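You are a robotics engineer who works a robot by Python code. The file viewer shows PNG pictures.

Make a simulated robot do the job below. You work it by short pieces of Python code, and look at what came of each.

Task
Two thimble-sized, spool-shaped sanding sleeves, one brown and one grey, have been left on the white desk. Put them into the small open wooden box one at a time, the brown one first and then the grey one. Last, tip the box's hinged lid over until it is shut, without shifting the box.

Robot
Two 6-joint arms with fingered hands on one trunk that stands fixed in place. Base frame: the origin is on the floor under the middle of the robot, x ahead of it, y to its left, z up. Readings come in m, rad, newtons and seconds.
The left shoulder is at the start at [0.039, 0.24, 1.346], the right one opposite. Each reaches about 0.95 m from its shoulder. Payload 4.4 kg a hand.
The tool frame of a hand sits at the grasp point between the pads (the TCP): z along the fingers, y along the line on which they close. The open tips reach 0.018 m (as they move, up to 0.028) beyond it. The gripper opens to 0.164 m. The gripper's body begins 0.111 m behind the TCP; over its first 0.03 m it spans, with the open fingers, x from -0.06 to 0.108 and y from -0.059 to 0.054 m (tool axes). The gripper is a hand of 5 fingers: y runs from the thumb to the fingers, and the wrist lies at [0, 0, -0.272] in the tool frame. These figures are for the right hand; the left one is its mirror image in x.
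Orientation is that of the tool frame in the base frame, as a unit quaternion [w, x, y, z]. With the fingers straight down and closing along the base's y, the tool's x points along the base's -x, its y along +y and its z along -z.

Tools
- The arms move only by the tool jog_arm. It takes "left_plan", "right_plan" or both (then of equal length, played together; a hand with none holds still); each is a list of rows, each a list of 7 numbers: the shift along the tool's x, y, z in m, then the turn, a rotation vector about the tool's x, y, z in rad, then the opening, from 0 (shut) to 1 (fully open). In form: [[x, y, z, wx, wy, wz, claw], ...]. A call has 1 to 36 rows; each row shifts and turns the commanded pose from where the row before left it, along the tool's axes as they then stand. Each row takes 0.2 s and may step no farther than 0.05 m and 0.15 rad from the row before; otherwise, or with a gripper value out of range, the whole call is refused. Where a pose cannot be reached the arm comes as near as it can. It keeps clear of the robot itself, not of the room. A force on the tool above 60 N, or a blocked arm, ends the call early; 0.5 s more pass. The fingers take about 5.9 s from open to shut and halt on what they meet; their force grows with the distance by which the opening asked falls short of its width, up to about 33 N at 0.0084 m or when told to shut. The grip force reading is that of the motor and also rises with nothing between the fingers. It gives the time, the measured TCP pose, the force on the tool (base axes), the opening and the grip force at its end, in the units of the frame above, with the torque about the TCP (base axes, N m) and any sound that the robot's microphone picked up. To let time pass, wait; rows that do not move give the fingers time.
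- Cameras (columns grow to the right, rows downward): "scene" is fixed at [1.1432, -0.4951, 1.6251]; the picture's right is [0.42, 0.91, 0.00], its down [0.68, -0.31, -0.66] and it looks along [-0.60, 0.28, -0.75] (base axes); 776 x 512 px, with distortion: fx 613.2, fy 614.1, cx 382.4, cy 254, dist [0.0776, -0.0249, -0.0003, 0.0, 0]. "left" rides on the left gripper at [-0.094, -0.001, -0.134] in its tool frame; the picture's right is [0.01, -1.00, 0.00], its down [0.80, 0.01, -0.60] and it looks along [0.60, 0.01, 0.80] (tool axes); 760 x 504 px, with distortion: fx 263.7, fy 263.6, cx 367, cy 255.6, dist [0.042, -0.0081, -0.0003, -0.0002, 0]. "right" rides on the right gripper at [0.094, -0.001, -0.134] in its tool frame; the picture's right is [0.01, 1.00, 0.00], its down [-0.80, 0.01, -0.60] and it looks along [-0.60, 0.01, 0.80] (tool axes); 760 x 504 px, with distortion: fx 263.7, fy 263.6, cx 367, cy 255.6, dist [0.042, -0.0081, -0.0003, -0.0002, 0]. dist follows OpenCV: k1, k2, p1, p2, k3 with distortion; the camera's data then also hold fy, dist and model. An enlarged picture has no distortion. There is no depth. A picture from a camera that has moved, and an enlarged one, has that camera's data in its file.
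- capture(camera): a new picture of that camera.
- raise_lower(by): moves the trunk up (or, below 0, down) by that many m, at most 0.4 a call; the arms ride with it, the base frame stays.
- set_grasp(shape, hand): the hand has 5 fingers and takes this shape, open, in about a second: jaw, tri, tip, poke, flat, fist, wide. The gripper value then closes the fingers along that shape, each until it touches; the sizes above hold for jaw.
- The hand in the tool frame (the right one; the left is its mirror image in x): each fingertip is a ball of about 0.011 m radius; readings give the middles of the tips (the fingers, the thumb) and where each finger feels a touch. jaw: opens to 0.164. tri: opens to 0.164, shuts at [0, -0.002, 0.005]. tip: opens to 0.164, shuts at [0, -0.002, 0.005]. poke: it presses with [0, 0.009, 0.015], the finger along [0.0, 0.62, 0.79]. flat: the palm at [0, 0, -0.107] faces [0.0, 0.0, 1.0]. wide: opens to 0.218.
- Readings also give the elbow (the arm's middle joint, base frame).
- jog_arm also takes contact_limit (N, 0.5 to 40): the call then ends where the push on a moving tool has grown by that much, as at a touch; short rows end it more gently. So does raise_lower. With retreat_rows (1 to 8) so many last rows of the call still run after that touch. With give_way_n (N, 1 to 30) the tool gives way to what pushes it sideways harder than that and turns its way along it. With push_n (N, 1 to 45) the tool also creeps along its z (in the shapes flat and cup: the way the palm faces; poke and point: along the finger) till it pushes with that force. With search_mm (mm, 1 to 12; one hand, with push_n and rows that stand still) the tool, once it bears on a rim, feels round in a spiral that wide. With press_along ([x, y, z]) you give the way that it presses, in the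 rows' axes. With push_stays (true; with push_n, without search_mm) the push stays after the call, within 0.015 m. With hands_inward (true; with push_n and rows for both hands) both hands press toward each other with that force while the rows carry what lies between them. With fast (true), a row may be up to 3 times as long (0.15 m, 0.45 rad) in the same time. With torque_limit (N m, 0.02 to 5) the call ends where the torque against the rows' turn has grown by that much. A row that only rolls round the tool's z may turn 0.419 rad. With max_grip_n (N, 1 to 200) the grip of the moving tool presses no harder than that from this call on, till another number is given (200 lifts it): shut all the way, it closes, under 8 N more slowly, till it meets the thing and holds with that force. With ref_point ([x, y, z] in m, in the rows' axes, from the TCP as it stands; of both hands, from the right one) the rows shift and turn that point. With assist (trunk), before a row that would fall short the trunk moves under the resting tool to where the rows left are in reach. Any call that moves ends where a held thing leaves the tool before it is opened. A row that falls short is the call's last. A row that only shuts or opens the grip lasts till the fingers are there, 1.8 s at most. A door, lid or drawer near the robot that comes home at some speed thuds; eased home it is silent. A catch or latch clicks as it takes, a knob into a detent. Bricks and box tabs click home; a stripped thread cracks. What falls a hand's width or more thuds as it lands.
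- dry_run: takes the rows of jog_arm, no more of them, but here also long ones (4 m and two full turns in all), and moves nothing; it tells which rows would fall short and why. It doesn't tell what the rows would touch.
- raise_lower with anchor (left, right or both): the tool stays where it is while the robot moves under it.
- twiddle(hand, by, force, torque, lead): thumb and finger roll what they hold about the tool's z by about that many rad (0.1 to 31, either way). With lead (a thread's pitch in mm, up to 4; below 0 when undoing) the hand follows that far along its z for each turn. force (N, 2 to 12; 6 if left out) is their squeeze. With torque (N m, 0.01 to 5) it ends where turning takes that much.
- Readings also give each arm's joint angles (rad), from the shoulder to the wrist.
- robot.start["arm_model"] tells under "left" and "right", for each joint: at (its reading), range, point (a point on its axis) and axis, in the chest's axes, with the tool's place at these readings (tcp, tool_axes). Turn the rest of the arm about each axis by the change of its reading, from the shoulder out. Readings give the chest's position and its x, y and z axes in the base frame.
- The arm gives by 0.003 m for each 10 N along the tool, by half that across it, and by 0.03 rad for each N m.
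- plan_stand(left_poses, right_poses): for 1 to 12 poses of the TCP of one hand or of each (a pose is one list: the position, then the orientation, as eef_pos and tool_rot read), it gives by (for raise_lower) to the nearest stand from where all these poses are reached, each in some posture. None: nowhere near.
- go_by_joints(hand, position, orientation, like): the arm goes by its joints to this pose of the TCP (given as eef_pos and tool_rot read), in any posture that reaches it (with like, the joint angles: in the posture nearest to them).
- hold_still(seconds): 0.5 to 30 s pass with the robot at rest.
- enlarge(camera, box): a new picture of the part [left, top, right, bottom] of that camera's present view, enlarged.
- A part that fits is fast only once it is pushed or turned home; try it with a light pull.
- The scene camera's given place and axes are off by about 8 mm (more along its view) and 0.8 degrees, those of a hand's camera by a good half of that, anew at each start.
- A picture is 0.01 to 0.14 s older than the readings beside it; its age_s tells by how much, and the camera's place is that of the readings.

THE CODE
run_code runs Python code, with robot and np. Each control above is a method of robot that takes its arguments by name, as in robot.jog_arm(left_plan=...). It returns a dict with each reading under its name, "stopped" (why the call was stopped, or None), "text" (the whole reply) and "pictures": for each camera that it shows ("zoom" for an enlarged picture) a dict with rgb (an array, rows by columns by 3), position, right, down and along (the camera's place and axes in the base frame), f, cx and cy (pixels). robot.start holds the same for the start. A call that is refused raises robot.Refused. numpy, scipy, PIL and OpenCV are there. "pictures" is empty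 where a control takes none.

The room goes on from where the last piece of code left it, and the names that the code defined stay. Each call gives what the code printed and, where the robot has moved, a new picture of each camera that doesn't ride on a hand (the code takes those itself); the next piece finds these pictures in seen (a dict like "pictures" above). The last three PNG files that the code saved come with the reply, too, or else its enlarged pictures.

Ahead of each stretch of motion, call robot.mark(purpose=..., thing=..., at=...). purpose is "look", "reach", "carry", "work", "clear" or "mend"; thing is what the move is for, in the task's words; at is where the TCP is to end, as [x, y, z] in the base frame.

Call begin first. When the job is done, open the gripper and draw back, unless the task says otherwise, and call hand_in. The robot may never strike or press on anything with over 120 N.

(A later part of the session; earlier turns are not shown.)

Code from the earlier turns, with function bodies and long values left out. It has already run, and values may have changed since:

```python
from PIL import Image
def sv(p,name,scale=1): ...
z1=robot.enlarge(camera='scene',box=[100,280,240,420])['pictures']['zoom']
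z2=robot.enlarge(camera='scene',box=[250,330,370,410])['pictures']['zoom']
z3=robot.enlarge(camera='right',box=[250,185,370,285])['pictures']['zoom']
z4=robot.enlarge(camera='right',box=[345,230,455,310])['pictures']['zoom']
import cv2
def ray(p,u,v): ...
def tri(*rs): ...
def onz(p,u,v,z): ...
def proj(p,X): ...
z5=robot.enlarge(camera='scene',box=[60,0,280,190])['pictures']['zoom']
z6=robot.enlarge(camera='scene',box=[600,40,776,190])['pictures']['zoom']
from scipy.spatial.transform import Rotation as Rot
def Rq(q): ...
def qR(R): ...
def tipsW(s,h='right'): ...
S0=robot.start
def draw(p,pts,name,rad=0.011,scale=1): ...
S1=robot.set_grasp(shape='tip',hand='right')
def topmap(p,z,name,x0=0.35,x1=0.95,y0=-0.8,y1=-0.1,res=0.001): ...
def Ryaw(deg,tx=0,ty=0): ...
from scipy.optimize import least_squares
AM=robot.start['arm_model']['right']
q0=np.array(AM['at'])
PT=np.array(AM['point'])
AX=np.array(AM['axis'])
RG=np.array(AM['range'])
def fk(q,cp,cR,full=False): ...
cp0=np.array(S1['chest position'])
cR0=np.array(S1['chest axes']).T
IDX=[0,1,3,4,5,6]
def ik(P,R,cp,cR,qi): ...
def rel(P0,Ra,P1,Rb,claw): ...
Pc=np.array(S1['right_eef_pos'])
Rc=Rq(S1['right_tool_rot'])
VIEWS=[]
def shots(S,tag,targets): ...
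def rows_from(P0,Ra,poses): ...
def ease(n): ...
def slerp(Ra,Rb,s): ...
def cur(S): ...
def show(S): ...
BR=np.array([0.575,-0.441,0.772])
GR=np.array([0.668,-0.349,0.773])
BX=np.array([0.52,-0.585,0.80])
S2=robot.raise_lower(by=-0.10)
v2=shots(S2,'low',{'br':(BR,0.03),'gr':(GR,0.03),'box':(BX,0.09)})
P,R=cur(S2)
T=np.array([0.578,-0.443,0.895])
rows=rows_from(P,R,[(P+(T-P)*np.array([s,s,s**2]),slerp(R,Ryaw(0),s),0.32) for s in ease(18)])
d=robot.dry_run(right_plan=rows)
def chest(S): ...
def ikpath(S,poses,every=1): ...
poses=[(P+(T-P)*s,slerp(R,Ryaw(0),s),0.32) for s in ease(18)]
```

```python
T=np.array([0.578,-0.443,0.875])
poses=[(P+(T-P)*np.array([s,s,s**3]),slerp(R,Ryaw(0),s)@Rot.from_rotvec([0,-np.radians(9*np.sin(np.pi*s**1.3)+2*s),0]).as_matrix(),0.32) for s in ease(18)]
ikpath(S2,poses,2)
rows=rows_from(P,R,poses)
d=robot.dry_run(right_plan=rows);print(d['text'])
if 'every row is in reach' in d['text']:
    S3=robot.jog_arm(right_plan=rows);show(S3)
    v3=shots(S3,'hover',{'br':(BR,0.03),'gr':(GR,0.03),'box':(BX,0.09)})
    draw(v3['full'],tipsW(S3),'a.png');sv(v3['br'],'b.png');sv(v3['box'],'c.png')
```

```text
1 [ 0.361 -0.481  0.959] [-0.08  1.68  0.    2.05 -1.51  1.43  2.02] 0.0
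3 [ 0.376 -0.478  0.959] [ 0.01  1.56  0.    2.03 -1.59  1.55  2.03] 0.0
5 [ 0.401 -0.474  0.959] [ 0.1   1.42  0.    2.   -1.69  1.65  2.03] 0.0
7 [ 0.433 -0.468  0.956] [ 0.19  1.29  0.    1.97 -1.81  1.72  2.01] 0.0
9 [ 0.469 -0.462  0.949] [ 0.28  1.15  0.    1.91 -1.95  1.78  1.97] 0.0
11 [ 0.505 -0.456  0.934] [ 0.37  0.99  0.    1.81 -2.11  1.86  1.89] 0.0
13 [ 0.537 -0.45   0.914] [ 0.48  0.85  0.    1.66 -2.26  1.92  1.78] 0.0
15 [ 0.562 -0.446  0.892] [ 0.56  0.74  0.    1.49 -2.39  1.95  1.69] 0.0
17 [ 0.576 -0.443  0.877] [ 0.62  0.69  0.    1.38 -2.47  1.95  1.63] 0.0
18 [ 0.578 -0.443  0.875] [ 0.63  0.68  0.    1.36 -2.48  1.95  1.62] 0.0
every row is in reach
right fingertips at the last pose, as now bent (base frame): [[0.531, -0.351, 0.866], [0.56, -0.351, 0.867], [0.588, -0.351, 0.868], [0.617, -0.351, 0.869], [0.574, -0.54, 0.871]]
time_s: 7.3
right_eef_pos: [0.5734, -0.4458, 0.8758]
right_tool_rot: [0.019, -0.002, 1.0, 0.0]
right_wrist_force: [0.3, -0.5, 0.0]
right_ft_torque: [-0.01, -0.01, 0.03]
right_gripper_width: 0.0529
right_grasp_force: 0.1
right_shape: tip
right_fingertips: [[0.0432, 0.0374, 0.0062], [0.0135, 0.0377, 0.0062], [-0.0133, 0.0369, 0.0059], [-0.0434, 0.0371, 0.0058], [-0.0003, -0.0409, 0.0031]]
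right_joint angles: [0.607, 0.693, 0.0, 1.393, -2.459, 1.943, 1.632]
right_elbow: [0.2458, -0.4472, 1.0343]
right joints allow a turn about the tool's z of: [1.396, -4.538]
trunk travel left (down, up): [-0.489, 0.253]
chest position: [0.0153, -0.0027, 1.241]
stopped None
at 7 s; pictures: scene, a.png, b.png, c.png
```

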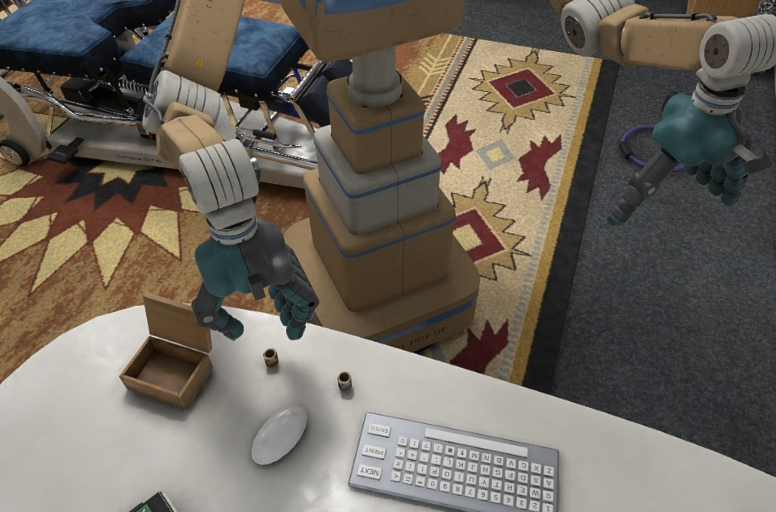

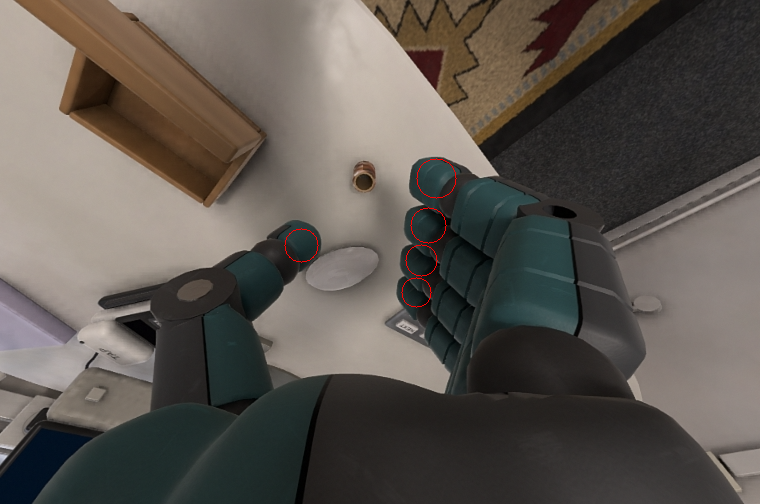

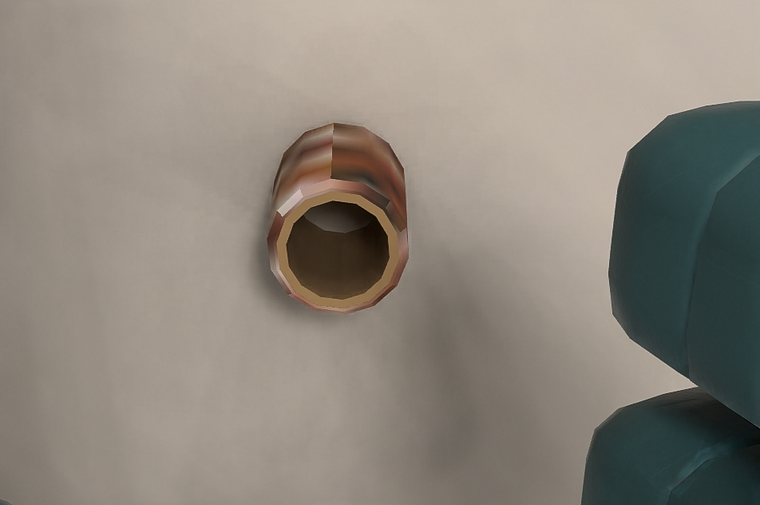

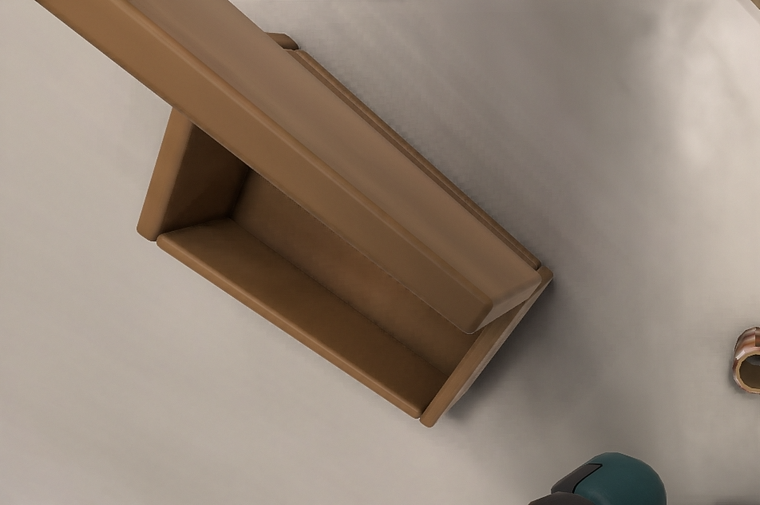

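```python
def toolray(S,p,u,v):
    P,R=cur(S);o,d=ray(p,u,v);return R.T@(o-P),R.T@d
def onx(S,p,u,v,x):
    o,d=toolray(S,p,u,v);return o+d*(x-o[0])/d[0]
f3=v3['full']
print('thumb hub',onx(S3,f3,195,290,0.015),'index hub',onx(S3,f3,564,213,0.057))
print('thumb outer',onx(S3,f3,150,305,0.015),'index outer',onx(S3,f3,605,225,0.057),onx(S3,f3,645,345,0.05))
print('thumb dip',onx(S3,f3,275,258,0.0),'thumb tip',onx(S3,f3,321,243,0),onx(S3,f3,298,220,0.008))
z8=robot.enlarge(camera='scene',box=[170,220,350,350])['pictures']['zoom']
draw(z8,tipsW(S3),'a.png')
z9=robot.enlarge(camera='right',box=[235,140,505,320])['pictures']['zoom']
draw(z9,tipsW(S3),'b.png')
z10=robot.enlarge(camera='right',box=[0,0,330,220])['pictures']['zoom']
sv(z10,'c.png')
```

```text
thumb hub [ 0.015  -0.072  -0.0528] index hub [ 0.057   0.0599 -0.0609]
thumb outer [ 0.015  -0.0847 -0.0612] index outer [ 0.057  0.067 -0.068] [ 0.05    0.0539 -0.1023]
thumb dip [ 0.     -0.0535 -0.0106] thumb tip [ 0.     -0.0289  0.0056] [ 0.008  -0.0455  0.0207]
at 7 s; pictures: a.png, b.png, c.png
```

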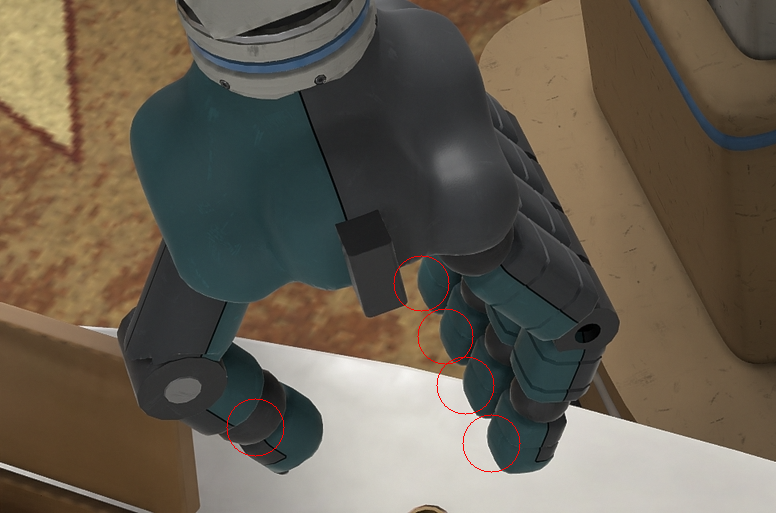

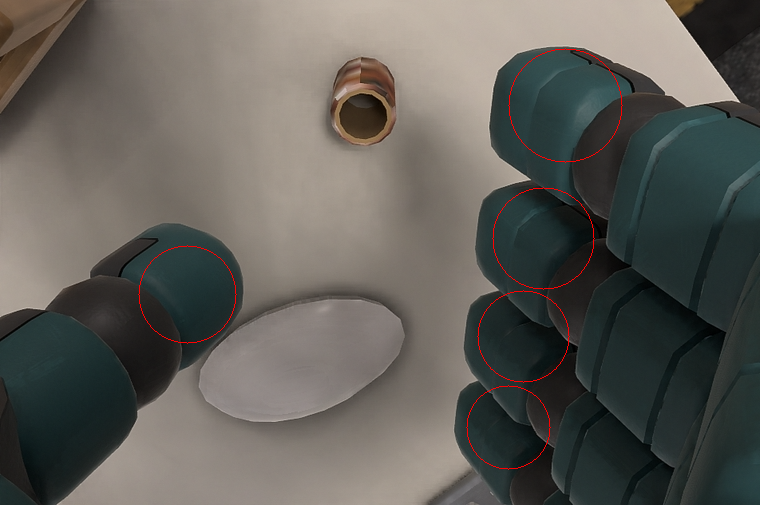

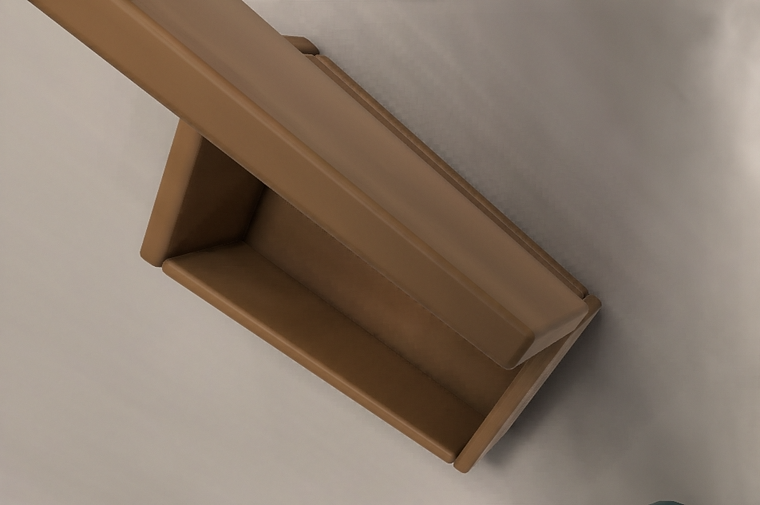

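```python
OBS={
'br':[(z2,None,130,151,1.5),(z4,S0,275.5,160,1.5),(v2['br'],S2,365,257,1.5),(v3['br'],S3,338,249,1.5)],
'gr':[(z2,None,608,304,1.5),(z4,S0,525.5,378,1.5),(v2['gr'],S2,366.5,259,1.5)],
'fm':[(z1,None,205,350,4),(z3,S0,146,252,4),(v2['box'],S2,167,229,4),(v3['box'],S3,138,234,4)],
'fp':[(z1,None,424,432,4),(z3,S0,378,414,4),(v2['box'],S2,396,371,4),(v3['box'],S3,430,425,4)],
'lpi':[(z1,None,511,127,3),(z3,S0,537,398,3),(v2['box'],S2,541,400,3),(v3['box'],S3,471,333,3)],
'lpo':[(z1,None,523,115,3),(z3,S0,556,376,3),(v2['box'],S2,560,378,3),(v3['box'],S3,491,298,3)],
'lmi':[(z1,None,289,60,3),(z3,S0,254,180,3),(v2['box'],S2,246,206,3)],
'bpb':[(z1,None,542,322,4),(z3,S0,520,245,4),(v2['box'],S2,532,209,4),(v3['box'],S3,552,274,4)],
}
FIX=[]
for X in tipsW(S3):
    u=proj(z9,X);FIX.append((X,z9,S3,u[0]-13,u[1],6))
t3=tipsW(S3);t0=tipsW(S0);tl=tipsW(S0,'left')
FIX+=[(t3[4],z8,None,288,436,10),(t3[3],z8,None,521,442,10),(t0[4],z5,None,203,450,7),(t0[3],z5,None,577,399,7),(tl[4],z6,None,303,430,10),(tl[0],z6,None,703,367,10)]
def corr(p,S,e):
    q=dict(p)
    if S is None: A=np.eye(3)
    else: A=cur(S)[1]
    Rr=Rot.from_rotvec(A@e[3:]).as_matrix()
    q['position']=np.array(p['position'])+A@e[:3]
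    for k in('right','down','along'): q[k]=Rr@np.array(p[k])
    return q
def BA():
    names=list(OBS)
    x0=np.r_[np.zeros(12),np.concatenate([tri(*[ray(o[0],o[2],o[3]) for o in OBS[n]])[0] for n in names])]
    def f(x):
        es,eh=x[:6],x[6:12];r=[es[:3]/0.007,es[3:]/0.010,eh[:3]/0.0035,eh[3:]/0.006]
        def res(X,p,S,u,v,s):
            s=np.hypot(s,p['f']*0.002) if S is not None else s
            return (proj(corr(p,S,es if S is None else eh),X)-[u,v])/s
        for i,n in enumerate(names):
            for o in OBS[n]: r.append(res(x[12+3*i:15+3*i],*o))
        for o in FIX: r.append(res(*o))
        return np.concatenate(r)
    s=least_squares(f,x0,x_scale=0.01);C=np.linalg.inv(s.jac.T@s.jac);sd=np.sqrt(np.diag(C))
    print('cost',2*s.cost,len(s.fun)-len(x0),'scene',s.x[:6],'hand',s.x[6:12])
    PTS={n:s.x[12+3*i:15+3*i] for i,n in enumerate(names)}
    for i,n in enumerate(names): print(n,PTS[n],sd[12+3*i:15+3*i])
    return s.x[:6],s.x[6:12],PTS,s
ES,EH,PTS,sol=BA();print(sol.fun.round(1))
for n in OBS: print(n,tri(*[ray(o[0],o[2],o[3]) for o in OBS[n] if o[1] is not None]))
def cyl(p,top,rad,h,name=None,im=None):
    if im is None: im=np.ascontiguousarray(np.asarray(p['rgb']).astype('uint8')).copy()
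    for z in (0,-h):
        pts=np.array([proj(p,top+[rad*np.cos(t),rad*np.sin(t),z]) for t in np.linspace(0,2*np.pi,40)])
        cv2.polylines(im,[np.round(pts*16).astype(np.int32)],True,(0,255,0),1,cv2.LINE_AA,4)
    if name: Image.fromarray(im).save(name)
    return im
pz=corr(z2,None,ES);im=cyl(pz,PTS['br'],0.0107,0.028);cyl(pz,PTS['gr'],0.0107,0.028,'a.png',im)
cyl(corr(v2['br'],S2,EH),PTS['br'],0.0107,0.028,'b.png');_=cyl(corr(v3['br'],S3,EH),PTS['br'],0.0107,0.028,'c.png')
```

```text
cost 11.667567245625662 58 scene [-0.002  -0.0073 -0.0012 -0.0072  0.0035 -0.0065] hand [ 0.0012  0.0023 -0.0016 -0.0022 -0.0008  0.0009]
br [ 0.5728 -0.445   0.7761] [0.0011 0.0008 0.0017]
gr [ 0.6651 -0.3535  0.7774] [0.0012 0.001  0.0019]
fm [ 0.52   -0.6641  0.788 ] [0.0015 0.0016 0.0022]
fp [ 0.5961 -0.5902  0.7858] [0.0016 0.0014 0.0023]
lpi [ 0.5245 -0.5182  0.8652] [0.0012 0.001  0.0017]
lpo [ 0.5173 -0.5122  0.8621] [0.0012 0.001  0.0017]
lmi [ 0.448  -0.5943  0.8638] [0.0014 0.0011 0.002 ]
bpb [ 0.5408 -0.5345  0.749 ] [0.0016 0.0014 0.0026]
[-0.3 -1.  -0.2 -0.7  0.3 -0.6  0.3  0.7 -0.5 -0.4 -0.1  0.2 -0.2 -0.
  0.1 -0.1 -0.5 -0.4  0.5  0.3 -0.1  0.1  0.6  0.1 -0.1 -0.   0.8 -0.2
 -0.2 -0.1 -1.1  0.1  0.4  0.1  0.3 -0.1  0.   0.  -0.3 -0.2 -0.   0.2
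  0.1  0.4  0.3  0.2  0.1  0.4 -0.2 -0.5 -0.1 -0.   0.3 -0.3  0.1 -0.
 -0.2  0.2  0.4  0.   0.2  0.1 -0.4 -0.   0.2  0.1  0.1  0.2 -0.3  0.1
  0.1 -0.4 -0.5  0.3 -0.1 -0.   0.1 -0.2  0.3 -0.3  0.6 -0.  -0.6 -0.7
 -0.3  0.  -0.3 -0.5 -0.4 -0.2  0.6 -0.2  0.3  0.3]
br (array([ 0.5733, -0.4478,  0.7749]), [0.0004, 0.0005, 0.0002])
gr (array([ 0.6635, -0.3573,  0.7771]), [0.0005, 0.0005])
fm (array([ 0.5207, -0.6658,  0.7875]), [0.0006, 0.0012, 0.0007])
fp (array([ 0.5967, -0.5926,  0.7848]), [0.0005, 0.0004, 0.0001])
lpi (array([ 0.5266, -0.5215,  0.862 ]), [0.0002, 0.0003, 0.0002])
lpo (array([ 0.5187, -0.5151,  0.86  ]), [0.0004, 0.0001, 0.0003])
lmi (array([ 0.4496, -0.5973,  0.8615]), [0.0004, 0.0004])
bpb (array([ 0.5427, -0.5377,  0.7457]), [0.0005, 0.0007, 0.0007])
at 7 s; pictures: a.png, b.png, c.png
```

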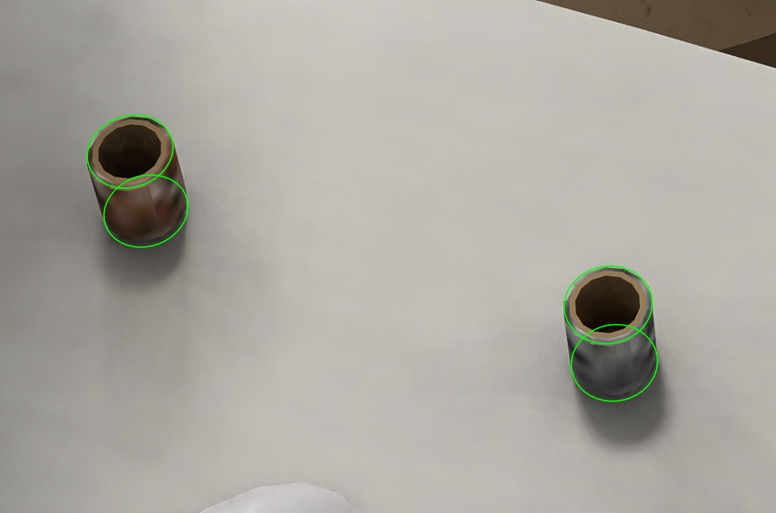

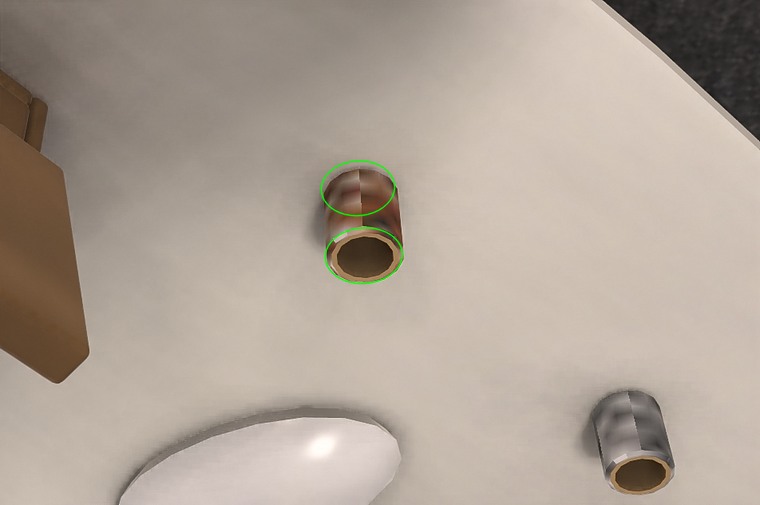

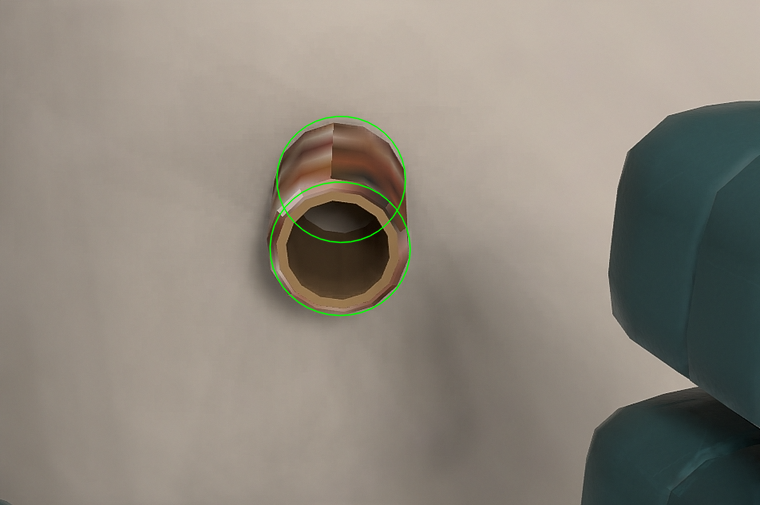

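```python
pz1=corr(z1,None,ES)
ang=np.radians(44.6);A=np.array([np.cos(ang),np.sin(ang),0]);F=np.array([A[1],-A[0],0]);Z=np.array([0,0,1.])
ZR=0.787
cs={'fm':onz(pz1,204,350,ZR),'fp':onz(pz1,425,432,ZR),'bp':onz(pz1,526,274,ZR),'bm':onz(pz1,311,203,ZR)}
C=np.mean(list(cs.values()),0);C[2]=0;print(C)
def bc(X): return np.array([(X-C)@A,(X-C)@F,X[2]])
def bw(a,f,z): return C+a*A+f*F+z*Z
for k in cs: print(k,bc(cs[k]))
for k in PTS: print(k,bc(PTS[k]))
print('inner',bc(onz(pz1,222,346,ZR)),bc(onz(pz1,419,416,ZR)),bc(onz(pz1,508,277,ZR)),bc(onz(pz1,317,215,ZR)))
def ona(p,u,v,a):
    o,d=ray(p,u,v);return o+d*(a-(o-C)@A)/(d@A)
print('lid bottom inner +a',bc(ona(pz1,526,267,0.054)),'outer',bc(ona(pz1,538,254,0.054)),'top in',bc(ona(pz1,511,127,0.054)),'top out',bc(ona(pz1,523,115,0.054)))
print('floor corner back -a',bc(ona(pz1,336,257,-0.048)))
p10=corr(z10,S3,EH)
print('floor corner front -a',bc(ona(p10,246,241,-0.048)))
def seg(im,p,X,Y,col=(0,255,0)):
    pts=np.array([proj(p,X+(Y-X)*t) for t in np.linspace(0,1,8)])
    cv2.polylines(im,[np.round(pts*16).astype(np.int32)],False,col,1,cv2.LINE_AA,4)
def boxdraw(p,name,La=0.054,Lf=0.0405,w=0.006):
    im=np.ascontiguousarray(np.asarray(p['rgb']).astype('uint8')).copy()
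    for (a,f,z,col) in [(La,Lf,ZR,(0,255,0)),(La-w,Lf-w,ZR,(255,255,0)),(La,Lf,0.75,(0,128,255)),(La-w,Lf-w,0.756,(255,0,0))]:
        c=[bw(a,f,z),bw(-a,f,z),bw(-a,-f,z),bw(a,-f,z)]
        for i in range(4): seg(im,p,c[i],c[(i+1)%4],col)
    Image.fromarray(im).save(name);return im
boxdraw(pz1,'a.png');_=boxdraw(p10,'b.png')
```

```text
[ 0.5298 -0.5999  0.    ]
fm [-0.0541  0.0393  0.787 ]
fp [0.0548 0.0402 0.787 ]
bp [ 0.0541 -0.0401  0.787 ]
bm [-0.0549 -0.0394  0.787 ]
br [ 0.1394 -0.0802  0.7761]
gr [ 0.2694 -0.0805  0.7774]
fm [-0.052   0.0388  0.788 ]
fp [0.0541 0.0397 0.7858]
lpi [ 0.0536 -0.0619  0.8652]
lpo [ 0.0527 -0.0713  0.8621]
lmi [-0.0543 -0.0615  0.8638]
bpb [ 0.0538 -0.0389  0.749 ]
inner [-0.0481  0.0351  0.787 ] [0.0485 0.0348 0.787 ] [ 0.0476 -0.0361  0.787 ] [-0.0487 -0.0349  0.787 ]
lid bottom inner +a [ 0.054  -0.0417  0.7902] outer [ 0.054  -0.0506  0.7875] top in [ 0.054  -0.0618  0.8665] top out [ 0.054  -0.0702  0.8641]
floor corner back -a [-0.048  -0.0333  0.7559]
floor corner front -a [-0.048   0.0368  0.7503]
at 7 s; pictures: a.png, b.png
```

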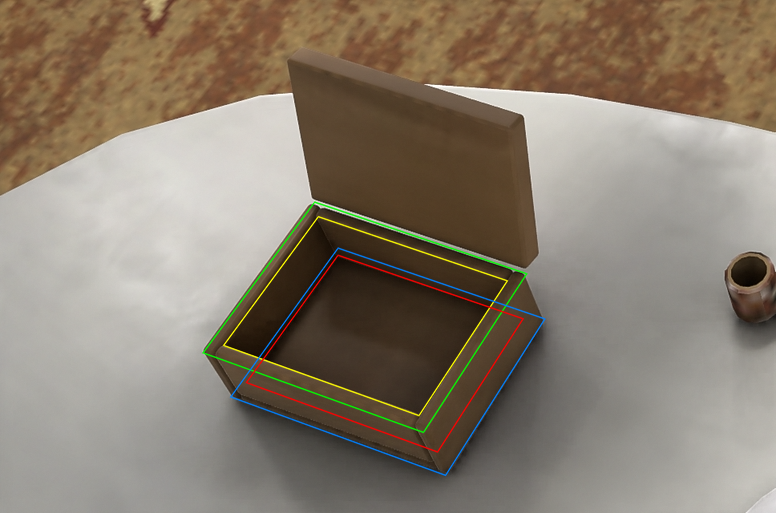

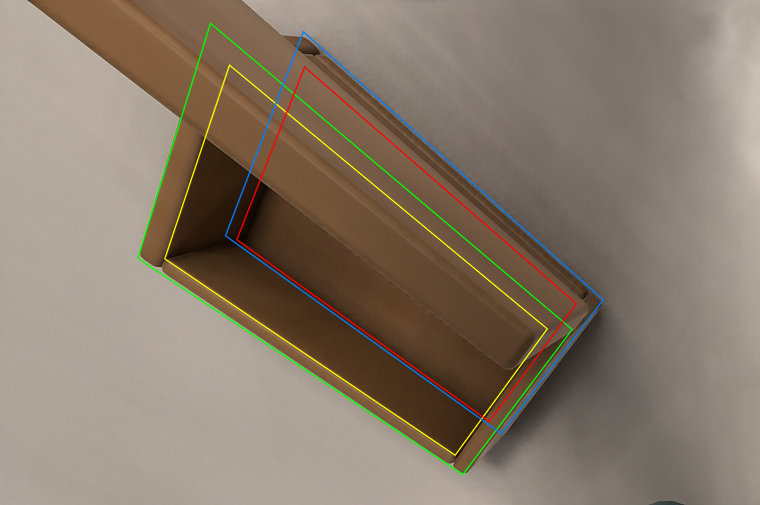

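```python
from scipy.optimize import minimize
def chain(pts,rs,n=5):
    o=[]
    for i in range(len(pts)-1):
        for t in np.linspace(0,1,n): o.append(np.r_[np.array(pts[i])*(1-t)+np.array(pts[i+1])*t,rs[i]*(1-t)+rs[i+1]*t])
    return o
def handmodel(w):
    d=(w-0.053)/2;o=[]
    for x in(0.0433,0.0137,-0.0137,-0.0433):
        o+=chain([[x,0.0375+d,0.0065],[x,0.052+d*0.9,-0.015],[x,0.063+0.5*d,-0.060],[x,0.047,-0.11]],[0.0125,0.0125,0.0135,0.014])
    o+=chain([[0,-0.041+d,0.003],[0,-0.052+0.9*d,-0.011],[0,-0.069+0.5*d,-0.052],[0,-0.045,-0.105]],[0.014,0.013,0.016,0.015])
    return np.array(o)
BM=np.stack([A,F,Z],1)
def sdbox(p,c,h):
    q=np.abs(p-c)-h;return np.linalg.norm(np.maximum(q,0),axis=1)+np.minimum(q.max(1),0)
HG=np.array([0,-0.041,0.789])
def sd_body(p):
    return np.min([sdbox(p,np.array([s*0.05125,0,0.7685]),np.array([0.00275,0.04,0.0185])) for s in(1,-1)]+[sdbox(p,np.array([0,s*0.03725,0.7685]),np.array([0.054,0.00275,0.0185])) for s in(1,-1)]+[p[:,2]-0.754],0)
def sd_lid(p,th=105):
    t=np.radians(th);q=p-HG;u=q[:,1]*np.cos(t)+q[:,2]*np.sin(t);n=-q[:,1]*np.sin(t)+q[:,2]*np.cos(t)
    return sdbox(np.stack([q[:,0],u,n],1),np.array([0,0.04,0.0045]),np.array([0.054,0.04,0.0045]))
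def clear(P,R,w,th=105):
    H=handmodel(w);p=(P+H[:,:3]@R.T-C)@BM
    return (sd_body(p)-H[:,3]),(sd_lid(p,th)-H[:,3])
tt=np.linspace(0,2*np.pi,12,endpoint=False)
SL=np.array([[0.0107*np.cos(t),0.001+0.0107*np.sin(t),z] for t in tt for z in(0,0.025)])
def solve(side,maxt,cl=0.004):
    best=[]
    for y0 in(-60,-80,-100,-120):
        def pose(x): return bw(*(x[:3]/100)),Ryaw(x[3]*10,x[4]*10,x[5]*10)
        def con(x):
            P,R=pose(x);b,l=clear(P,R,0.028);b2,l2=clear(P,R,0.016);s=(P+SL@R.T-C)@BM
            return 100*np.r_[b-cl,l-cl-0.003,b2-cl,l2-cl-0.003,0.0485-0.006-np.abs(s[:,0]),0.0345-0.006-np.abs(s[:,1]),side*s[:,0].mean()-0.016,(maxt/10-np.hypot(x[4],x[5]))/100]
        def ob(x):
            P,R=pose(x);return 100*(P+R@[0,0,0.025])[2]
        s=minimize(ob,[side*2,1,82,y0/10,0.01,0.01],constraints={'type':'ineq','fun':con},method='SLSQP',bounds=[(-5,5),(-5,5),(76,85),(-10,-3),(-4,4),(-4,4)],options={'maxiter':80})
        P,R=pose(s.x);q,e=ik(P-[0.004,-0.002,0],R,*chest(S3),S3['right_joint angles'])
        if con(s.x).min()>-0.02: print(side,maxt,'drop %.3f'%(s.fun/100-0.754),(s.x[:3]/100).round(3),(s.x[3:]*10).round(0),q.round(2),round(e,4))
for mt in(1,10,22):
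    for side in(-1,1): solve(side,mt)
```

```text
-1 1 drop 0.028 [-0.025  0.001  0.807] [-80.  -1.  -1.] [ 0.48  0.91  0.    1.06 -2.31  1.66  2.7 ] 0.0
-1 1 drop 0.031 [-0.02  0.01  0.81] [-80.  -1.  -0.] [ 0.53  0.9   0.    1.   -2.33  1.66  2.68] 0.0
-1 1 drop 0.031 [-0.021  0.017  0.81 ] [-90.  -1.  -1.] [ 0.55  0.9   0.    0.95 -2.35  1.65  2.84] 0.0
-1 1 drop 0.031 [-0.021  0.017  0.81 ] [-90.  -1.  -1.] [ 0.55  0.9   0.    0.95 -2.35  1.65  2.84] 0.0
1 1 drop 0.030 [0.015 0.006 0.809] [-72.  -0.   1.] [ 0.6   0.85  0.    0.94 -2.39  1.68  2.55] 0.0
1 1 drop 0.031 [0.018 0.011 0.81 ] [-80.  -1.  -0.] [ 0.6   0.84  0.    0.95 -2.41  1.67  2.69] 0.0
1 1 drop 0.031 [0.018 0.017 0.81 ] [-86.  -1.  -1.] [ 0.63  0.84  0.    0.91 -2.43  1.66  2.78] 0.0
1 1 drop 0.031 [0.018 0.017 0.81 ] [-86.  -1.  -1.] [ 0.63  0.84  0.    0.91 -2.43  1.66  2.78] 0.0
-1 10 drop 0.024 [-0.033 -0.001  0.803] [-85.  -9.  -4.] [ 0.29  0.98  0.    1.28 -2.22  1.49  2.9 ] 0.0
-1 10 drop 0.024 [-0.033 -0.001  0.803] [-85.  -9.  -4.] [ 0.29  0.98  0.    1.28 -2.22  1.49  2.9 ] 0.0
-1 10 drop 0.027 [-0.029  0.013  0.806] [-81.  -8.  -6.] [ 0.35  0.96  0.    1.22 -2.28  1.51  2.8 ] 0.0
-1 10 drop 0.027 [-0.029  0.013  0.806] [-81.  -8.  -6.] [ 0.35  0.96  0.    1.22 -2.28  1.51  2.8 ] 0.0
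1 10 drop 0.027 [0.022 0.006 0.806] [-69.  -9.   4.] [ 0.52  0.9   0.    0.99 -2.18  1.57  2.49] 0.0
1 10 drop 0.027 [0.022 0.006 0.806] [-69.  -9.   4.] [ 0.52  0.9   0.    0.99 -2.18  1.57  2.49] 0.0
1 10 drop 0.028 [0.02  0.015 0.806] [-78. -10.  -1.] [ 0.46  0.9   0.    1.11 -2.26  1.52  2.71] 0.0
1 10 drop 0.028 [0.02  0.015 0.806] [-78. -10.  -1.] [ 0.46  0.9   0.    1.11 -2.26  1.52  2.71] 0.0
-1 22 drop 0.019 [-0.033 -0.002  0.796] [-87. -17. -14.] [ 0.18  0.96  0.    1.43 -2.37  1.34  3.  ] 0.0212
-1 22 drop 0.019 [-0.033 -0.002  0.796] [-87. -17. -14.] [ 0.18  0.96  0.    1.43 -2.37  1.34  3.  ] 0.0212
-1 22 drop 0.019 [-0.033 -0.002  0.796] [-87. -17. -14.] [ 0.18  0.96  0.    1.43 -2.37  1.34  3.  ] 0.0212
-1 22 drop 0.019 [-0.033 -0.002  0.796] [-87. -17. -14.] [ 0.18  0.96  0.    1.43 -2.37  1.34  3.  ] 0.0212
1 22 drop 0.027 [0.026 0.007 0.805] [-69. -12.   4.] [ 0.48  0.91  0.    1.02 -2.13  1.52  2.48] 0.0
1 22 drop 0.027 [0.025 0.014 0.805] [-75. -15.   0.] [ 0.4   0.93  0.    1.15 -2.14  1.43  2.65] 0.0
1 22 drop 0.027 [0.025 0.014 0.805] [-75. -15.  -0.] [ 0.4   0.93  0.    1.15 -2.14  1.43  2.65] 0.0
1 22 drop 0.027 [0.025 0.014 0.805] [-75. -15.  -0.] [ 0.4   0.93  0.    1.15 -2.14  1.43  2.65] 0.0
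at 7 s; pictures: none, as the robot has not moved
```

```python
def go(S,poses,**kw):
    P,R=cur(S);rows=rows_from(P,R,poses)
    d=robot.dry_run(right_plan=rows)
    if 'every row is in reach' not in d['text']:
        print(d['text']);raise RuntimeError('not in reach')
    S=robot.jog_arm(right_plan=rows,**kw);show(S);return S
def minclear(poses,w=None,th=105):
    o=[[c.min() for c in clear(P,R,c*0.164 if w is None else w,th)] for P,R,c in poses];return np.min(o,0)
P,R=cur(S3);T=np.array([0.5728,-0.4468,0.7745]);RT=Ryaw(0,-4,0)
poses=[(P+(T-P)*s,slerp(R,RT,s),0.25) for s in ease(9)]
print(minclear(poses,0.053))
robot.mark(purpose='reach',thing='brown sanding sleeve',at=T.tolist())
S4=go(S3,poses)
v4=shots(S4,'grasp',{'br':(PTS['br'],0.04)})
p=corr(v4['br'],S4,EH);cyl(p,PTS['br'],0.0107,0.026,'a.png')
zz=robot.enlarge(camera='scene',box=[205,300,340,390])['pictures']['zoom'];draw(corr(zz,None,ES),tipsW(S4),'b.png')
print(tipsW(S4))
```

```text
[0.0006 0.0237]
time_s: 9.4
right_eef_pos: [0.5722, -0.4474, 0.774]
right_tool_rot: [-0.003, 0.001, 0.999, 0.034]
right_wrist_force: [-0.3, 0.0, -0.2]
right_ft_torque: [0.03, 0.03, 0.02]
right_gripper_width: 0.0416
right_grasp_force: 0.0
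right_shape: tip
right_fingertips: [[0.0432, 0.0316, 0.0068], [0.0142, 0.0318, 0.0073], [-0.0136, 0.032, 0.0072], [-0.0432, 0.0319, 0.0074], [-0.0003, -0.0352, 0.0027]]
right_joint angles: [0.578, 0.613, 0.0, 1.147, -2.505, 1.751, 1.513]
right_elbow: [0.2415, -0.4245, 1.0123]
right joints allow a turn about the tool's z of: [1.396, -4.363]
trunk travel left (down, up): [-0.489, 0.253]
chest position: [0.0153, -0.0027, 1.241]
stopped None
[[ 0.529  -0.4153  0.7696]
 [ 0.558  -0.4152  0.769 ]
 [ 0.5858 -0.415   0.7689]
 [ 0.6154 -0.4151  0.7685]
 [ 0.5724 -0.4823  0.7689]]
at 9 s; pictures: scene, a.png, b.png
```

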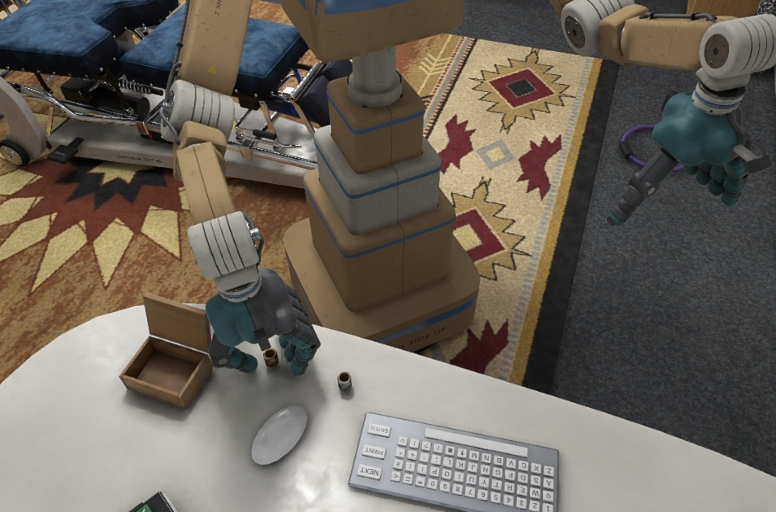

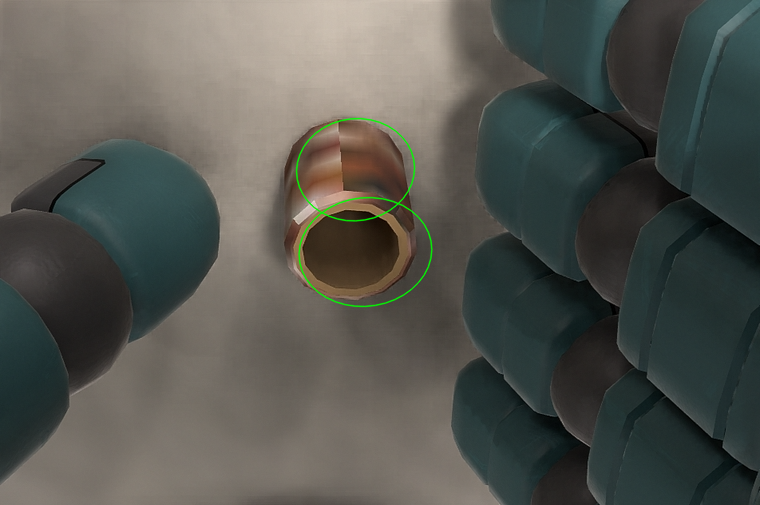

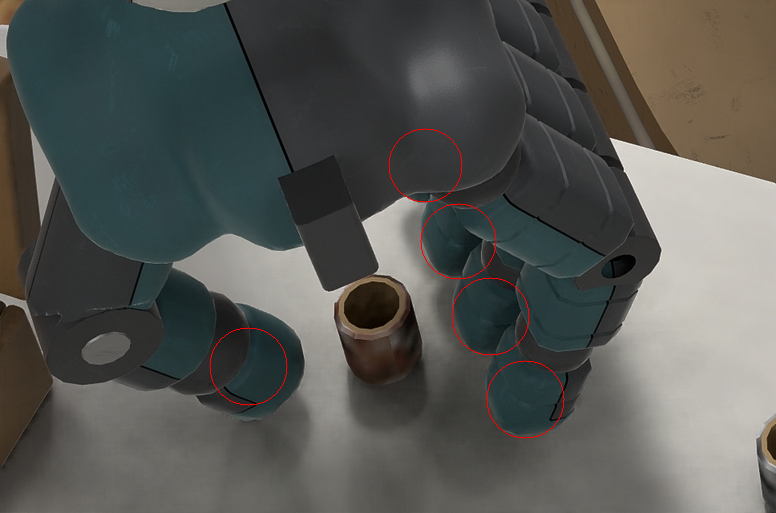

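```python
S5=robot.jog_arm(right_plan=[[0,0,0,0,0,0,0.0]],max_grip_n=6);show(S5)
v5=shots(S5,'grasped',{'br':(PTS['br'],0.04)})
sv(v5['br'],'a.png')
zz=robot.enlarge(camera='scene',box=[205,300,340,390])['pictures']['zoom'];sv(zz,'b.png')
```

```text
time_s: 11.7
right_eef_pos: [0.5727, -0.4469, 0.7752]
right_tool_rot: [-0.002, 0.0, 0.999, 0.033]
right_wrist_force: [0.5, -0.3, 0.9]
right_mean force: [0.02, -0.01, 0.35]
right_ft_torque: [0.01, -0.02, -0.01]
right_gripper_width: 0.0111
right_grasp_force: 6.2
right_shape: tip
right_fingertips: [[0.043, 0.0125, 0.0076], [0.0133, 0.0123, 0.0067], [-0.0137, 0.013, 0.0068], [-0.0428, 0.0118, 0.0069], [0.0, -0.0255, 0.0029]]
right_touch: [-, [0.0072, 0.0061, 0.0051], [-0.0079, 0.0044, 0.0072], -, [0.0004, -0.0132, 0.0041]]
right_joint angles: [0.578, 0.613, 0.0, 1.148, -2.505, 1.751, 1.513]
right_elbow: [0.2433, -0.4235, 1.0164]
right joints allow a turn about the tool's z of: [1.396, -4.363]
trunk travel left (down, up): [-0.489, 0.253]
chest position: [0.0152, -0.0027, 1.241]
stopped None
at 12 s; pictures: scene, a.png, b.png
```

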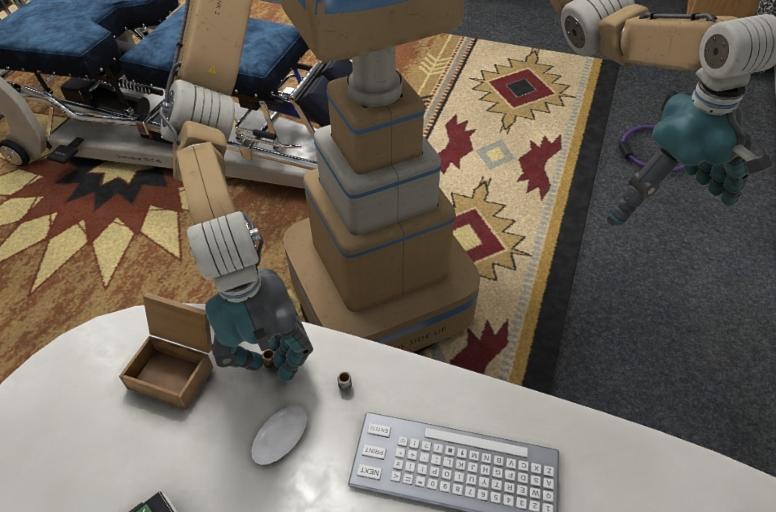

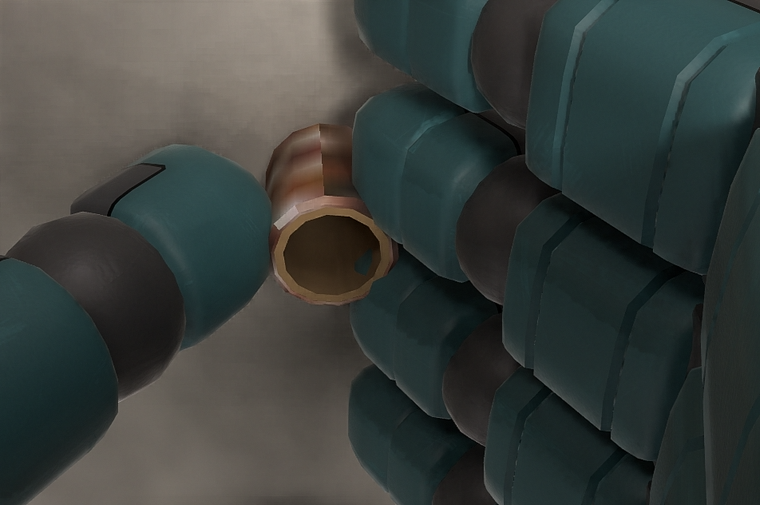

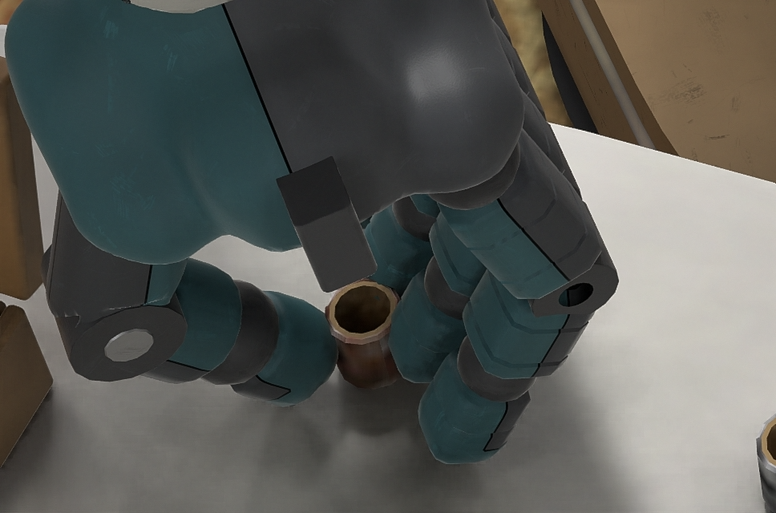

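```python
OBS['br'].append((v4['br'],S4,350,247,1.5))
ES,EH,PTS,sol=BA()
for k in PTS: print(k,bc(PTS[k]))
pz=corr(zz,None,ES)
print('thumb hub',onx(S5,pz,129,344,-0.015),'outer',onx(S5,pz,72,345,-0.015),'little hub',onx(S5,pz,576,295,-0.056),onx(S5,pz,619,285,-0.056))
def bez(pts,s):
    pts=[np.array(p,float) for p in pts]
    while len(pts)>1: pts=[a*(1-s)+b*s for a,b in zip(pts[:-1],pts[1:])]
    return pts[0]
def sm(x): x=np.clip(x,0,1);return x*x*(3-2*x)
P,R=cur(S5);RB=Ryaw(-76,-7,-2)
T1=bw(-0.020,0.013,0.835)
poses=[(bez([P,P+[0,0,0.13],bw(0.09,0.03,0.87),bw(-0.02,0.018,0.86),T1],s),slerp(R,RB,sm((s-0.15)/0.75)),0.0) for s in ease(22)]
for p_ in poses: print(bc(p_[0]),[round(c.min(),3) for c in clear(p_[0],p_[1],0.013)])
print('final',[round(c.min(),4) for c in clear(bw(-0.020,0.013,0.808),RB,0.028)])
ikpath(S5,poses,3)
print(robot.dry_run(right_plan=rows_from(P,R,poses))['text'],np.linalg.norm(np.array(rows_from(P,R,poses))[:,3:6],axis=1).max())
```

```text
cost 22.978222632726258 60 scene [-0.0019 -0.0068  0.0008 -0.0098  0.0015 -0.0067] hand [ 0.0011  0.0034 -0.0022  0.0046  0.0019  0.0011]
br [ 0.5729 -0.4464  0.7743] [0.001  0.0007 0.0015]
gr [ 0.6652 -0.3545  0.7751] [0.0012 0.0009 0.0017]
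fm [ 0.52   -0.6662  0.7879] [0.0015 0.0015 0.0022]
fp [ 0.5966 -0.592   0.785 ] [0.0016 0.0013 0.0022]
lpi [ 0.5249 -0.5192  0.8643] [0.0012 0.0009 0.0017]
lpo [ 0.5176 -0.5132  0.8611] [0.0011 0.0009 0.0017]
lmi [ 0.4483 -0.5957  0.8633] [0.0014 0.0011 0.002 ]
bpb [ 0.541  -0.5362  0.7476] [0.0015 0.0013 0.0025]
br [ 0.1385 -0.0791  0.7743]
gr [ 0.2687 -0.0797  0.7751]
fm [-0.0535  0.0403  0.7879]
fp [0.0531 0.0412 0.785 ]
lpi [ 0.0532 -0.0609  0.8643]
lpo [ 0.0522 -0.0704  0.8611]
lmi [-0.055  -0.0603  0.8633]
bpb [ 0.0527 -0.0375  0.7476]
thumb hub [-0.015  -0.0616 -0.05  ] outer [-0.015  -0.0745 -0.0598] little hub [-0.056   0.0507 -0.0494] [-0.056   0.0624 -0.0455]
[ 0.138  -0.0788  0.7783] [np.float64(0.003), np.float64(0.022)]
[ 0.1378 -0.0785  0.7868] [np.float64(0.012), np.float64(0.023)]
[ 0.1373 -0.0773  0.7991] [np.float64(0.024), np.float64(0.025)]
[ 0.1358 -0.0745  0.8135] [np.float64(0.03), np.float64(0.027)]
[ 0.133  -0.0695  0.8281] [np.float64(0.036), np.float64(0.029)]
[ 0.1283 -0.0623  0.8415] [np.float64(0.043), np.float64(0.031)]
[ 0.1214 -0.0529  0.8526] [np.float64(0.049), np.float64(0.034)]
[ 0.112  -0.0419  0.8607] [np.float64(0.053), np.float64(0.037)]
[ 0.1002 -0.0302  0.8659] [np.float64(0.058), np.float64(0.028)]
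[ 0.0862 -0.0186  0.8682] [np.float64(0.062), np.float64(0.021)]
[ 0.0706 -0.0081  0.8682] [np.float64(0.065), np.float64(0.014)]
[0.0542 0.0007 0.8663] [np.float64(0.063), np.float64(0.012)]
[0.0378 0.0074 0.8632] [np.float64(0.058), np.float64(0.015)]
[0.0225 0.0118 0.8594] [np.float64(0.05), np.float64(0.021)]
[0.009  0.0144 0.8552] [np.float64(0.044), np.float64(0.026)]
[-0.002   0.0153  0.851 ] [np.float64(0.04), np.float64(0.027)]
[-0.0101  0.0153  0.8469] [np.float64(0.036), np.float64(0.025)]
[-0.0154  0.0147  0.8431] [np.float64(0.034), np.float64(0.024)]
[-0.0184  0.0141  0.8399] [np.float64(0.031), np.float64(0.024)]
[-0.0197  0.0135  0.8373] [np.float64(0.03), np.float64(0.023)]
[-0.02    0.0131  0.8356] [np.float64(0.028), np.float64(0.023)]
[-0.02   0.013  0.835] [np.float64(0.028), np.float64(0.023)]
final [np.float64(0.0023), np.float64(0.0171)]
1 [ 0.573 -0.447  0.778] [ 0.59  0.62  0.    1.14 -2.5   1.76  1.51] 0.0
4 [ 0.574 -0.452  0.813] [ 0.61  0.65  0.    1.19 -2.46  1.83  1.53] 0.0
7 [ 0.579 -0.477  0.853] [ 0.65  0.73  0.    1.17 -2.41  1.87  1.57] 0.0
10 [ 0.578 -0.526  0.868] [ 0.65  0.82  0.    1.11 -2.34  1.81  1.87] 0.0
13 [ 0.562 -0.579  0.863] [ 0.57  0.91  0.    1.12 -2.27  1.71  2.33] 0.0
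16 [ 0.539 -0.612  0.851] [ 0.48  0.97  0.    1.15 -2.22  1.63  2.65] 0.0
19 [ 0.527 -0.623  0.84 ] [ 0.43  0.99  0.    1.16 -2.2   1.6   2.68] 0.0
22 [ 0.525 -0.623  0.835] [ 0.42  0.99  0.    1.16 -2.2   1.59  2.68] 0.0
every row is in reach
right fingertips at the last pose, as now bent (base frame): [[0.527, -0.577, 0.825], [0.534, -0.605, 0.826], [0.541, -0.632, 0.827], [0.546, -0.661, 0.828], [0.5, -0.628, 0.826]] 0.18017437109954382
at 12 s; pictures: scene
```

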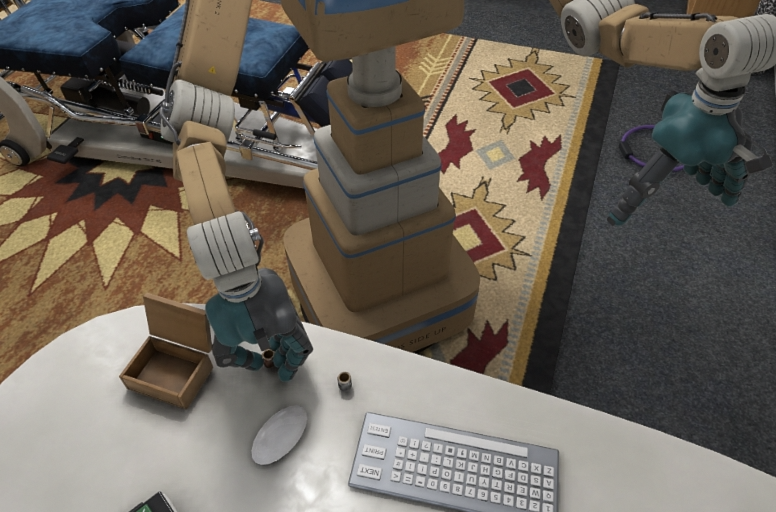

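```python
C=C-0.001*A+0.001*F
T1=bw(-0.020,0.012,0.832)
poses=[(bez([P,P+[0,0,0.12],bw(0.10,0.06,0.865),bw(-0.02,0.018,0.855),T1],s),slerp(R,RB,sm((s-0.05)/0.95)),0.0) for s in ease(23)]
print(min(clear(p_[0],p_[1],0.013)[1].min() for p_ in poses),np.linalg.norm(np.array(rows_from(P,R,poses))[:,3:6],axis=1).max())
robot.mark(purpose='carry',thing='brown sanding sleeve',at=bw(-0.020,0.012,0.808).tolist())
S6=go(S5,poses)
v6=shots(S6,'overbox',{'box':(bw(0,0,0.787),0.075)})
boxdraw(corr(v6['box'],S6,EH),'a.png')
zz=robot.enlarge(camera='scene',box=[80,290,260,420])['pictures']['zoom'];boxdraw(corr(zz,None,ES),'b.png')
print(bc(cur(S6)[0]),[bc(t) for t in tipsW(S6)])
```

```text
0.020048477953894566 0.13620827936139526
time_s: 16.5
right_eef_pos: [0.5232, -0.6229, 0.8281]
right_tool_rot: [0.05, 0.614, 0.786, 0.039]
right_wrist_force: [-0.1, -0.7, 0.1]
right_ft_torque: [0.01, -0.01, 0.01]
right_gripper_width: 0.0112
right_grasp_force: 6.0
right_shape: tip
right_fingertips: [[0.043, 0.0125, 0.0076], [0.0133, 0.0123, 0.0067], [-0.0137, 0.013, 0.0068], [-0.0438, 0.0131, 0.0068], [0.0, -0.0255, 0.0029]]
right_touch: [-, [0.007, 0.0063, 0.0063], [-0.0074, 0.0052, 0.0064], -, [0.0003, -0.0132, 0.0036]]
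right_joint angles: [0.41, 0.986, 0.0, 1.168, -2.197, 1.576, 2.684]
right_elbow: [0.1665, -0.5249, 1.0741]
right joints allow a turn about the tool's z of: [0.175, -5.585]
trunk travel left (down, up): [-0.489, 0.253]
chest position: [0.0143, -0.003, 1.2415]
stopped None
[-0.0198  0.0107  0.8281] [array([ 0.0135, -0.0193,  0.8208]), array([-0.0019,  0.0061,  0.8226]), array([-0.0151,  0.0296,  0.8234]), array([-0.0304,  0.0555,  0.8243]), array([-0.0414, -0.0019,  0.8221])]
at 16 s; pictures: scene, a.png, b.png
```

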